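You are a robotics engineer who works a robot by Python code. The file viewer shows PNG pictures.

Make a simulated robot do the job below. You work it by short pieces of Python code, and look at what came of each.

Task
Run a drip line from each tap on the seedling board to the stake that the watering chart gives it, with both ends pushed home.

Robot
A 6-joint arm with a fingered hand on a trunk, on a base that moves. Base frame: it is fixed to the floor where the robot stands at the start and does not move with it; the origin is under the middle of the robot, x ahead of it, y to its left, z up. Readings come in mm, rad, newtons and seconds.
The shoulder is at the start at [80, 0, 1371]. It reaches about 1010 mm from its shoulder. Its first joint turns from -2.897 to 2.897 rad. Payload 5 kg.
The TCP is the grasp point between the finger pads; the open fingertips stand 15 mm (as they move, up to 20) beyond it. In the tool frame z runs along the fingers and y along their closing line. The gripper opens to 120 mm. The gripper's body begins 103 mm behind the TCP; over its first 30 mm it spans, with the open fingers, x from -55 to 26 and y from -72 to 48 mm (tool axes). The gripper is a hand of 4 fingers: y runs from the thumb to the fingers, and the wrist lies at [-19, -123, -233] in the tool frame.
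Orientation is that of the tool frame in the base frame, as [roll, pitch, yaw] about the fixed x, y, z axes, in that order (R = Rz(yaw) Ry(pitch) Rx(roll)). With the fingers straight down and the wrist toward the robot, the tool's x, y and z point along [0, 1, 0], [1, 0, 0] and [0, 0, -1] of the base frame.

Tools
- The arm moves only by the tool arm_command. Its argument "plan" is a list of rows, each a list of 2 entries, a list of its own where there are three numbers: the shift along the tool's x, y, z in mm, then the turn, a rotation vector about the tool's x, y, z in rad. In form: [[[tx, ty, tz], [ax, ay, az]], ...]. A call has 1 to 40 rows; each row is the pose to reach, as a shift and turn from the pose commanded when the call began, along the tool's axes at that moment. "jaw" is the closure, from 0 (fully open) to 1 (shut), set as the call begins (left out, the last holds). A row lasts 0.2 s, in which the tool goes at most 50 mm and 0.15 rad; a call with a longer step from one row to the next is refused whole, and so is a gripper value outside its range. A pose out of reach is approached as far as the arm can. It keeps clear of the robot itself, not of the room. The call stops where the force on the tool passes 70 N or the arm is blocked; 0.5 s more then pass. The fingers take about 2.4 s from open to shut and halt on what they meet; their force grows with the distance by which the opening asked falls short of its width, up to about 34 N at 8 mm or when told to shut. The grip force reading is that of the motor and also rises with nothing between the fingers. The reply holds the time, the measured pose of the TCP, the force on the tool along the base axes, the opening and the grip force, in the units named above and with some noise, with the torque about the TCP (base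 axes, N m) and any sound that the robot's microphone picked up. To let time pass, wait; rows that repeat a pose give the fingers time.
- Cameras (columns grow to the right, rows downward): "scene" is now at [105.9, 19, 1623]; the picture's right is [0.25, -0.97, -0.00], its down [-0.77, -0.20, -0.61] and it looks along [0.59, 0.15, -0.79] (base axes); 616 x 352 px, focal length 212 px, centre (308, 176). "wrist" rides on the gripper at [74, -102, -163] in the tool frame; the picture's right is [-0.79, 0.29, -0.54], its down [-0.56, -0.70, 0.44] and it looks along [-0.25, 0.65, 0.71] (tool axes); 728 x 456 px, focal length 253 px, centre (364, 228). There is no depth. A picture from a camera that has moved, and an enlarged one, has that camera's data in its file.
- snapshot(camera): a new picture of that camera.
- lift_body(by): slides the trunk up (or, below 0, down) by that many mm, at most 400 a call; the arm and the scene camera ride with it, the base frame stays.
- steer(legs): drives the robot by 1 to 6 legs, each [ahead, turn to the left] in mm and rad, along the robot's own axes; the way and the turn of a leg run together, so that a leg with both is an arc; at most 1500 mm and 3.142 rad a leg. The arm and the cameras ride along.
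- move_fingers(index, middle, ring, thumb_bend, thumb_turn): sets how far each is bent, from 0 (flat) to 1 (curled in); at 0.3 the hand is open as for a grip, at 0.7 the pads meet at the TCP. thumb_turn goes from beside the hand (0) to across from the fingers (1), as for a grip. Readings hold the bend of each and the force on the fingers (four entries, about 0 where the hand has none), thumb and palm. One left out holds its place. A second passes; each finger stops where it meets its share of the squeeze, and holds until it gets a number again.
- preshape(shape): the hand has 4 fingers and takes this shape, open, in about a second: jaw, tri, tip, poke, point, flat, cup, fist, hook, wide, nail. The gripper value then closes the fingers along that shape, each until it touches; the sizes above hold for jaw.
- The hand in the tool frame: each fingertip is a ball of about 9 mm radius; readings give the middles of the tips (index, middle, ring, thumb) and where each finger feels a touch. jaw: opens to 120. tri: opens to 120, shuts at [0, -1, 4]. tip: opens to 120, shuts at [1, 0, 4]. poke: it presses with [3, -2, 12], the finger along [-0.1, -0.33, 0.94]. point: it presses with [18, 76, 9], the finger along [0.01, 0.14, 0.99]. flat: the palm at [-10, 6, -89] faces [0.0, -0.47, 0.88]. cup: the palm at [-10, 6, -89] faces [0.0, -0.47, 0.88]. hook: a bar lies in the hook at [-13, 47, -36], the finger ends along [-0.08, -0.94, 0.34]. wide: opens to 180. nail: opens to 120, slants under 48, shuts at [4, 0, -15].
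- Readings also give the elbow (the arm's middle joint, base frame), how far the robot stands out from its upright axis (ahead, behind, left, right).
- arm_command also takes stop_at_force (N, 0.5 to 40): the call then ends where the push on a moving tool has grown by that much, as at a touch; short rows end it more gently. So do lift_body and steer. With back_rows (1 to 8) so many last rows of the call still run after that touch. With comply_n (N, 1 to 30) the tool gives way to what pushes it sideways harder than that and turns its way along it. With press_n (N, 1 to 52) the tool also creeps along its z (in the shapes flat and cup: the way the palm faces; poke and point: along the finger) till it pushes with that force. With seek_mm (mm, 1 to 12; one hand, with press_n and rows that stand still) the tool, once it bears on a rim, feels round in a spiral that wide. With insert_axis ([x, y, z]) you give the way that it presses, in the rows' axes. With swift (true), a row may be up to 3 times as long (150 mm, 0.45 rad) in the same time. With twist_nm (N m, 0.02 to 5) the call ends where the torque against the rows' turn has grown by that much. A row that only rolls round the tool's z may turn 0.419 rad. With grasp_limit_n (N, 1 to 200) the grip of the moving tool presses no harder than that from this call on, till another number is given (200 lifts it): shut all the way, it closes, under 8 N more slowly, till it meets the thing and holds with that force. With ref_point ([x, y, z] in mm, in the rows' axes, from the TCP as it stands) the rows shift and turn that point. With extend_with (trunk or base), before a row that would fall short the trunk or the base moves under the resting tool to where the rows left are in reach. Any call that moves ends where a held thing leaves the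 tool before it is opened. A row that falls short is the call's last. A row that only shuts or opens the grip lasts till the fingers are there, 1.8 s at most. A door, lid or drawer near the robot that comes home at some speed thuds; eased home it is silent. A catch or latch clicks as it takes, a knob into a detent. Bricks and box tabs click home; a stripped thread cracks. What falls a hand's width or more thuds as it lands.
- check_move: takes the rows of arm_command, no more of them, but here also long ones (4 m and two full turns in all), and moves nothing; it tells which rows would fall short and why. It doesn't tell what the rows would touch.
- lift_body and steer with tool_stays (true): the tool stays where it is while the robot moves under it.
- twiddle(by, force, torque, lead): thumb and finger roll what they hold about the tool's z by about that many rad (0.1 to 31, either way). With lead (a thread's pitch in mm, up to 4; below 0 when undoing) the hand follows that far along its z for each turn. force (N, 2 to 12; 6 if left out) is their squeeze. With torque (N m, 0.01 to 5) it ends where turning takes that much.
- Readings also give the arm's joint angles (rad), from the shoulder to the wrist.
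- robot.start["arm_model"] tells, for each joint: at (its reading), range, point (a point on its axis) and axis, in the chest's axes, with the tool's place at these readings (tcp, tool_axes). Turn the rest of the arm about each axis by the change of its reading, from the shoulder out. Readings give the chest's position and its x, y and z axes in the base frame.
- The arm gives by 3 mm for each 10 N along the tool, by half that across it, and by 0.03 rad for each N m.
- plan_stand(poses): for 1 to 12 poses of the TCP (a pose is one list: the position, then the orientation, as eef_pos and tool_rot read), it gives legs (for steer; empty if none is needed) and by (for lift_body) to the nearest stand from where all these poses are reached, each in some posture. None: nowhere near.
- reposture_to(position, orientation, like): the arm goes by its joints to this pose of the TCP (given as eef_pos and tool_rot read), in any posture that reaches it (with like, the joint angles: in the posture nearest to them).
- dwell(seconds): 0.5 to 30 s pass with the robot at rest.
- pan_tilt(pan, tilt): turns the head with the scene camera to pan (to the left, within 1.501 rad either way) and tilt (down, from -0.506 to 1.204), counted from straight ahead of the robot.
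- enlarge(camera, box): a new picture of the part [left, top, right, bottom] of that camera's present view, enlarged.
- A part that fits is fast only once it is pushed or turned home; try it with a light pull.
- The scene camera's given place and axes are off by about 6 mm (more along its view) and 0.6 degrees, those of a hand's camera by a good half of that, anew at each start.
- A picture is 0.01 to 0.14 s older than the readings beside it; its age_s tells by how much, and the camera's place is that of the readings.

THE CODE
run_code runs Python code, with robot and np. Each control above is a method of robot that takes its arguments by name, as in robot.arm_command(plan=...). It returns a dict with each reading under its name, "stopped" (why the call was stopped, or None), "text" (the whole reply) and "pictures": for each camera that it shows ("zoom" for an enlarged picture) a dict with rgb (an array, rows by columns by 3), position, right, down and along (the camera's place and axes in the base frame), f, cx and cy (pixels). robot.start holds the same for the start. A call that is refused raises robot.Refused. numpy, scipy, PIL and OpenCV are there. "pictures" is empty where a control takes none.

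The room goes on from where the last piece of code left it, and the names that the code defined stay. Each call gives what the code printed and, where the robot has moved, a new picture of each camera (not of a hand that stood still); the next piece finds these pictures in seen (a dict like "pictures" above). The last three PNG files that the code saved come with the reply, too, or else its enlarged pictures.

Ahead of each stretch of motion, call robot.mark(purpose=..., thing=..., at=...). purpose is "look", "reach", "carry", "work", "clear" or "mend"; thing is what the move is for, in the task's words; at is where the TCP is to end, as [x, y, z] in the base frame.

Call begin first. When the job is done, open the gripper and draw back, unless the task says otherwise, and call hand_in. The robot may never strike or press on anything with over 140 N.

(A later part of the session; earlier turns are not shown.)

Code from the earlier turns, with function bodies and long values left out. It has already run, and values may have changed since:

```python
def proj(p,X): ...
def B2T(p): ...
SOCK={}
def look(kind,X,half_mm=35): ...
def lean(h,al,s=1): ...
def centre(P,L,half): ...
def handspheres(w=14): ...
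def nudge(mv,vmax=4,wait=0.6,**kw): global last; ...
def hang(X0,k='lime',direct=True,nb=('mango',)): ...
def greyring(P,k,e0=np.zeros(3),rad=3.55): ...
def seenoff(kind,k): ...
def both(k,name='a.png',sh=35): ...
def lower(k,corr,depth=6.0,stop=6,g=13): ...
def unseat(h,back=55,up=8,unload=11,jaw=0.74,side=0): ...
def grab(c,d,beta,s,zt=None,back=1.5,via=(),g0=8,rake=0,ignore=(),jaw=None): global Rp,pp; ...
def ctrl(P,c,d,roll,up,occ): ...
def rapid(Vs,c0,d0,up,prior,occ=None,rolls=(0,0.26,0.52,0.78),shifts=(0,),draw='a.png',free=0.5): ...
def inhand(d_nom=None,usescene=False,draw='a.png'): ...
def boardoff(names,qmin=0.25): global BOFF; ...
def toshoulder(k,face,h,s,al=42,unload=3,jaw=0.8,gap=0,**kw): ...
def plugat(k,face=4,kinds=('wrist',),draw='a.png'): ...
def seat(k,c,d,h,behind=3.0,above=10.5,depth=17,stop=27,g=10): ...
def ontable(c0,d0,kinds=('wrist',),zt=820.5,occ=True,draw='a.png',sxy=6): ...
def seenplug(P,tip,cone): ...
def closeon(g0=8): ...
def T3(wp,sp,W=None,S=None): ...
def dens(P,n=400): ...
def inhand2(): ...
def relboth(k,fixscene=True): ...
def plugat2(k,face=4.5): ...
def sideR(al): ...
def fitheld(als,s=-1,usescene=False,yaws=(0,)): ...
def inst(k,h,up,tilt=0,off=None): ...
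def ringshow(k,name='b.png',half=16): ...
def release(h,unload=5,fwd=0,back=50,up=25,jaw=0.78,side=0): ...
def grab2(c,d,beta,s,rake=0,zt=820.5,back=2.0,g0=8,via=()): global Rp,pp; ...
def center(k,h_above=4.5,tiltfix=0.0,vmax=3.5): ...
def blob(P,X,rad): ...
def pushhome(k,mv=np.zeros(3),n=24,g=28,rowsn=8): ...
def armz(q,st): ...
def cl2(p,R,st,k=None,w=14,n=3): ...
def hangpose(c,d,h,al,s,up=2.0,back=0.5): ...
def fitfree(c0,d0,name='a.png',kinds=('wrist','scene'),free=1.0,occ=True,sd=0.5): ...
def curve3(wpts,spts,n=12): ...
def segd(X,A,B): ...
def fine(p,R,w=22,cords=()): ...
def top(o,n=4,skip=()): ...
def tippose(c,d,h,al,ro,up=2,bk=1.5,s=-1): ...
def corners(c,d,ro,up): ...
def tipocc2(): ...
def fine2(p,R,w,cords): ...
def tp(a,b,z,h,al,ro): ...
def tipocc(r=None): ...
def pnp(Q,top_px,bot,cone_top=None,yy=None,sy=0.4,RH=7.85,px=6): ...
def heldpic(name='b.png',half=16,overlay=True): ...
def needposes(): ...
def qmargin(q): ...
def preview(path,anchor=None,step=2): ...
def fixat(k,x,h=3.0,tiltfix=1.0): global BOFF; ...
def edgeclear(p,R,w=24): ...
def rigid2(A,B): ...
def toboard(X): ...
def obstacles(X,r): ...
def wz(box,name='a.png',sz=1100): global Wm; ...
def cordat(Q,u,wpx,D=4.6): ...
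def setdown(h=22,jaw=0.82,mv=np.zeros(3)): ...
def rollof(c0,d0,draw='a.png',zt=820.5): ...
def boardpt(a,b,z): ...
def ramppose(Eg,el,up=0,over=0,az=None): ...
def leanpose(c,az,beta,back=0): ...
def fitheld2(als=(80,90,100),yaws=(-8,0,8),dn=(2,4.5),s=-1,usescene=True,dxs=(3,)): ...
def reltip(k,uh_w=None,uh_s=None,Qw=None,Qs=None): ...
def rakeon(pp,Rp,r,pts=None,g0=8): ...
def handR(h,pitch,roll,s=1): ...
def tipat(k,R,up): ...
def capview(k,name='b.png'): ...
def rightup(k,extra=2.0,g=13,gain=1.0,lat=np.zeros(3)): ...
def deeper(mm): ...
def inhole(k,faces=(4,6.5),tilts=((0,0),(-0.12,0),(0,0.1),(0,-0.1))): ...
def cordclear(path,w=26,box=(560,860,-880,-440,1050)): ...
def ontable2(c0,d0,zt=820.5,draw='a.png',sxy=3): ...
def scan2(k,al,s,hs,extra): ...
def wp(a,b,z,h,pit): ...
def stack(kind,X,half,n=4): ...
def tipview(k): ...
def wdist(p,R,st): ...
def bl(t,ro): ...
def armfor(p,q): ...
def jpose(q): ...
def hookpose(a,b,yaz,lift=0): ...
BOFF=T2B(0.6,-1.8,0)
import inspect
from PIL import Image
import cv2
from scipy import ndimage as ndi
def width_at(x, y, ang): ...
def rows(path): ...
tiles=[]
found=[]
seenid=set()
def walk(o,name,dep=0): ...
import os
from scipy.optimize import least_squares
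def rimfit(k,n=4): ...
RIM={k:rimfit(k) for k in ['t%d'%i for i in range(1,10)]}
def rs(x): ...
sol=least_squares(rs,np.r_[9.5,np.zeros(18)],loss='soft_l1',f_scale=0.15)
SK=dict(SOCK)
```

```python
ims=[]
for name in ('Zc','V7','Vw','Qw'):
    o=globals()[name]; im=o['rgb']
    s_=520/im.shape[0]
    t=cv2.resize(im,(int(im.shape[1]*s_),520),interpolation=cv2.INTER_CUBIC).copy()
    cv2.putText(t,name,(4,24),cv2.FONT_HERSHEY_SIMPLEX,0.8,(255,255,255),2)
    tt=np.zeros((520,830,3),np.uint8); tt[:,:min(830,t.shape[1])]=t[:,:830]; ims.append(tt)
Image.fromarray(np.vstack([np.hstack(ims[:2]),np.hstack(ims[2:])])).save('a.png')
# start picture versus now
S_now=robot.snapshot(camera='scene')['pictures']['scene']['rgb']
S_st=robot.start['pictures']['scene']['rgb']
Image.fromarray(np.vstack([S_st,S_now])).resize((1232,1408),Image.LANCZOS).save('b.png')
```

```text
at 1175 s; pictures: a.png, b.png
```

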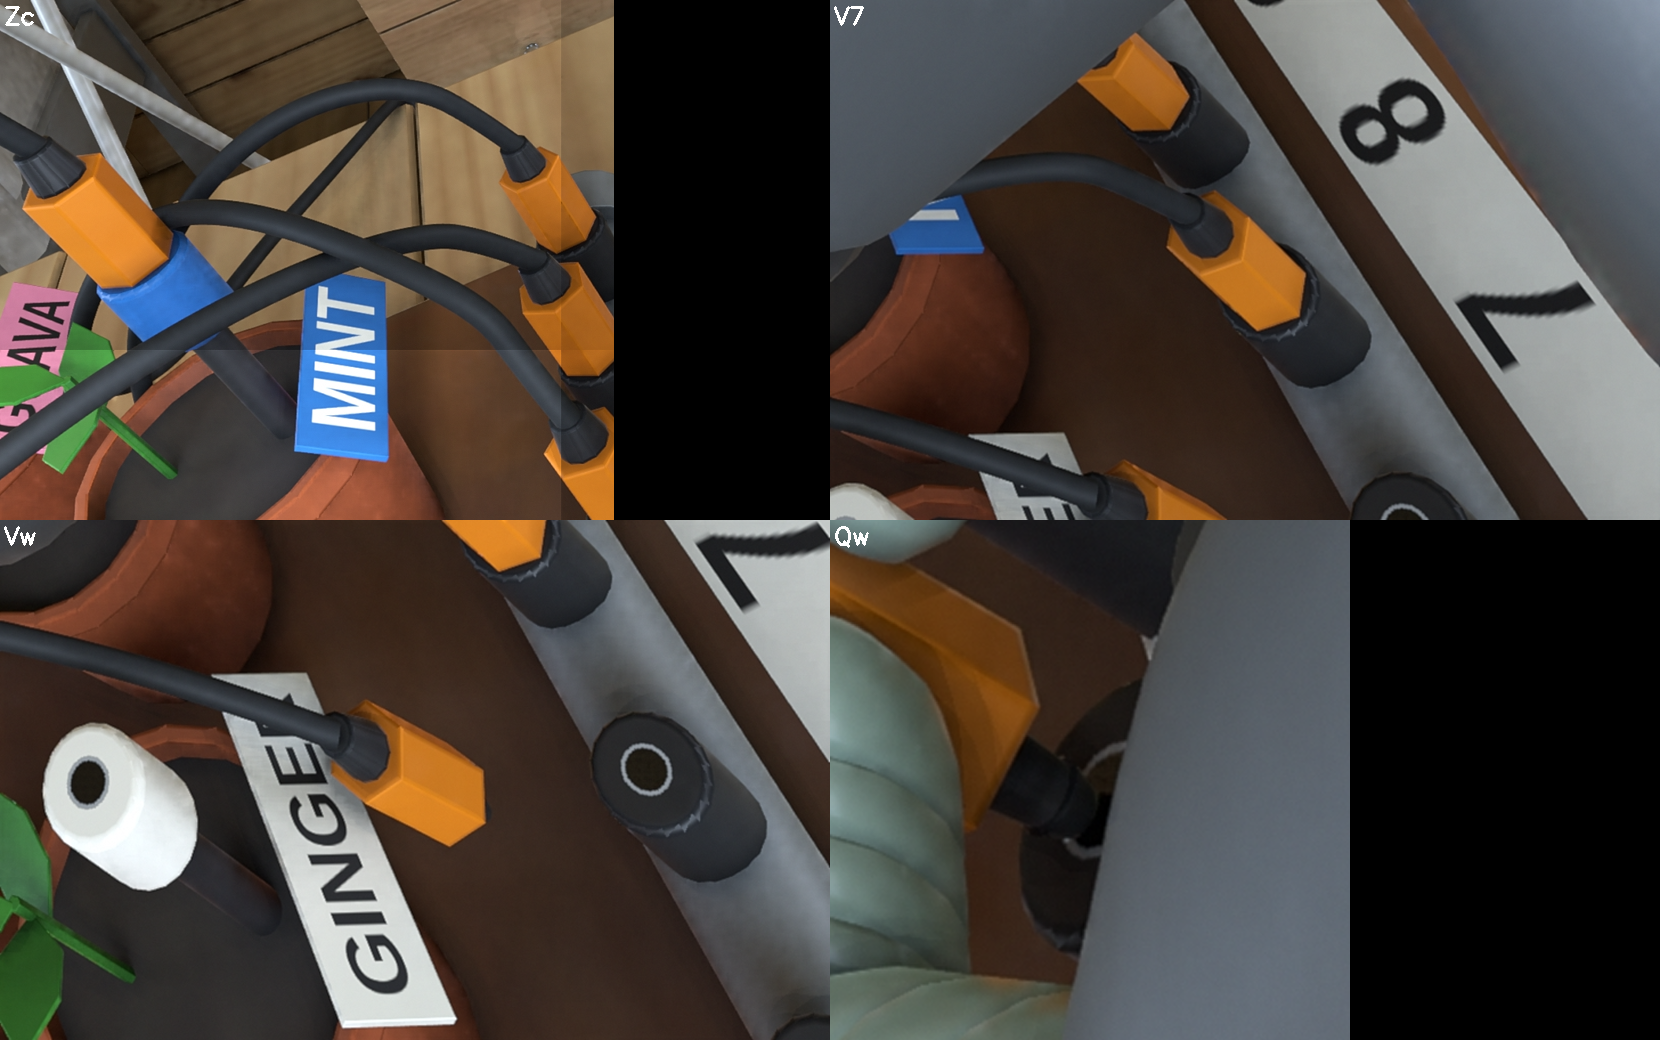

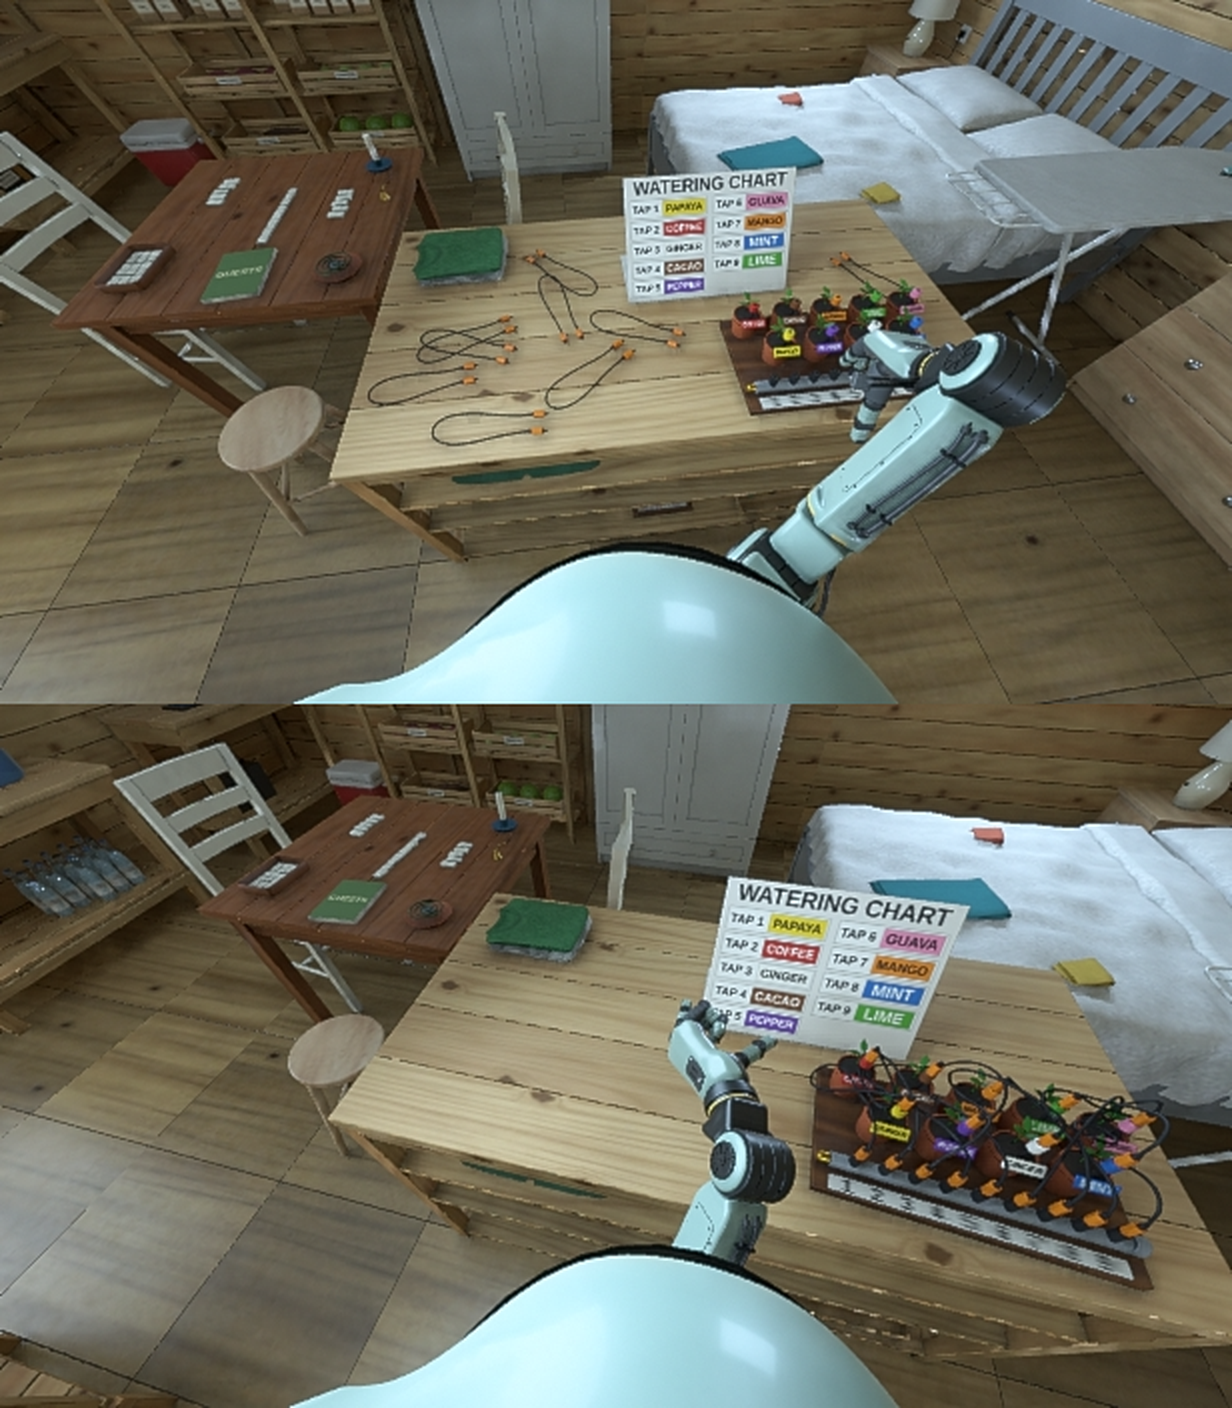

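```python
tl=[]
for k in ('guava','mango','papaya','lime'):
    Xs=SOCK[k]+BOFF
    V_=look('scene',Xs+np.array([0,0,6]),26)
    c=proj(V_,Xs+np.array([0,0,5]))
    sc=V_['f']/((Xs-V_['position'])@V_['along'])
    half=int(32*sc); S_n=520
    Mx=np.array([[S_n/(2*half),0,-(c[0]-half)*S_n/(2*half)],[0,S_n/(2*half),-(c[1]-half)*S_n/(2*half)]])
    t=cv2.warpAffine(V_['rgb'],Mx,(S_n,S_n),flags=cv2.INTER_CUBIC).copy()
    cv2.putText(t,k,(4,20),cv2.FONT_HERSHEY_SIMPLEX,0.7,(255,255,255),2); tl.append(t)
Image.fromarray(np.vstack([np.hstack(tl[:2]),np.hstack(tl[2:])])).save('a.png')
def gnd(Pc,u,v,z_=820.5):
    d=np.array(Pc['along'])+np.array(Pc['right'])*(u-Pc['cx'])/Pc['f']+np.array(Pc['down'])*(v-Pc['cy'])/Pc['f']
    o=np.array(Pc['position']); return B2T(o+d*(z_-o[2])/d[2])
Pn=robot.snapshot(camera='scene')['pictures']['scene']; Ps=robot.start['pictures']['scene']
print('chart right foot', gnd(Ps,392.5,145.5), gnd(Pn,452.3,178.2))
print('chart left foot', gnd(Ps,314,151), gnd(Pn,349,161))
print('table near-left corner', gnd(Ps,165,241), gnd(Pn,166,208))
print('cloth corner', gnd(Ps,251,141), gnd(Pn,288,129))
```

```text
chart right foot [ 869.45 -567.97  820.5 ] [ 876.77 -570.47  820.5 ]
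chart left foot [ 878.57 -143.52  820.5 ] [ 870.58 -145.5   820.5 ]
table near-left corner [468.15 493.88 820.5 ] [476.55 487.57 820.5 ]
cloth corner [994.47 188.76 820.5 ] [1011.85  177.22  820.5 ]
at 1175 s; pictures: a.png
```

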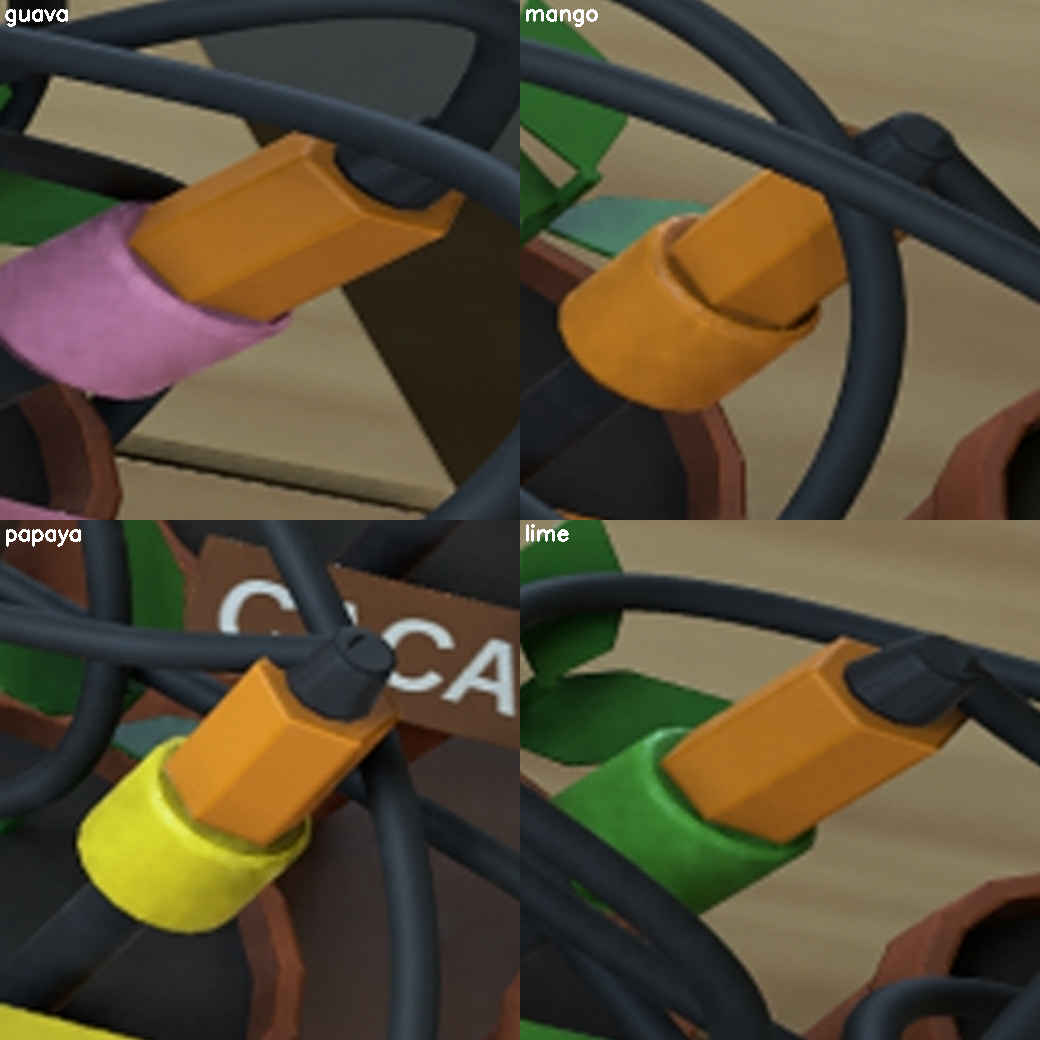

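Request:
hand_in()

```text
Handed in.
```

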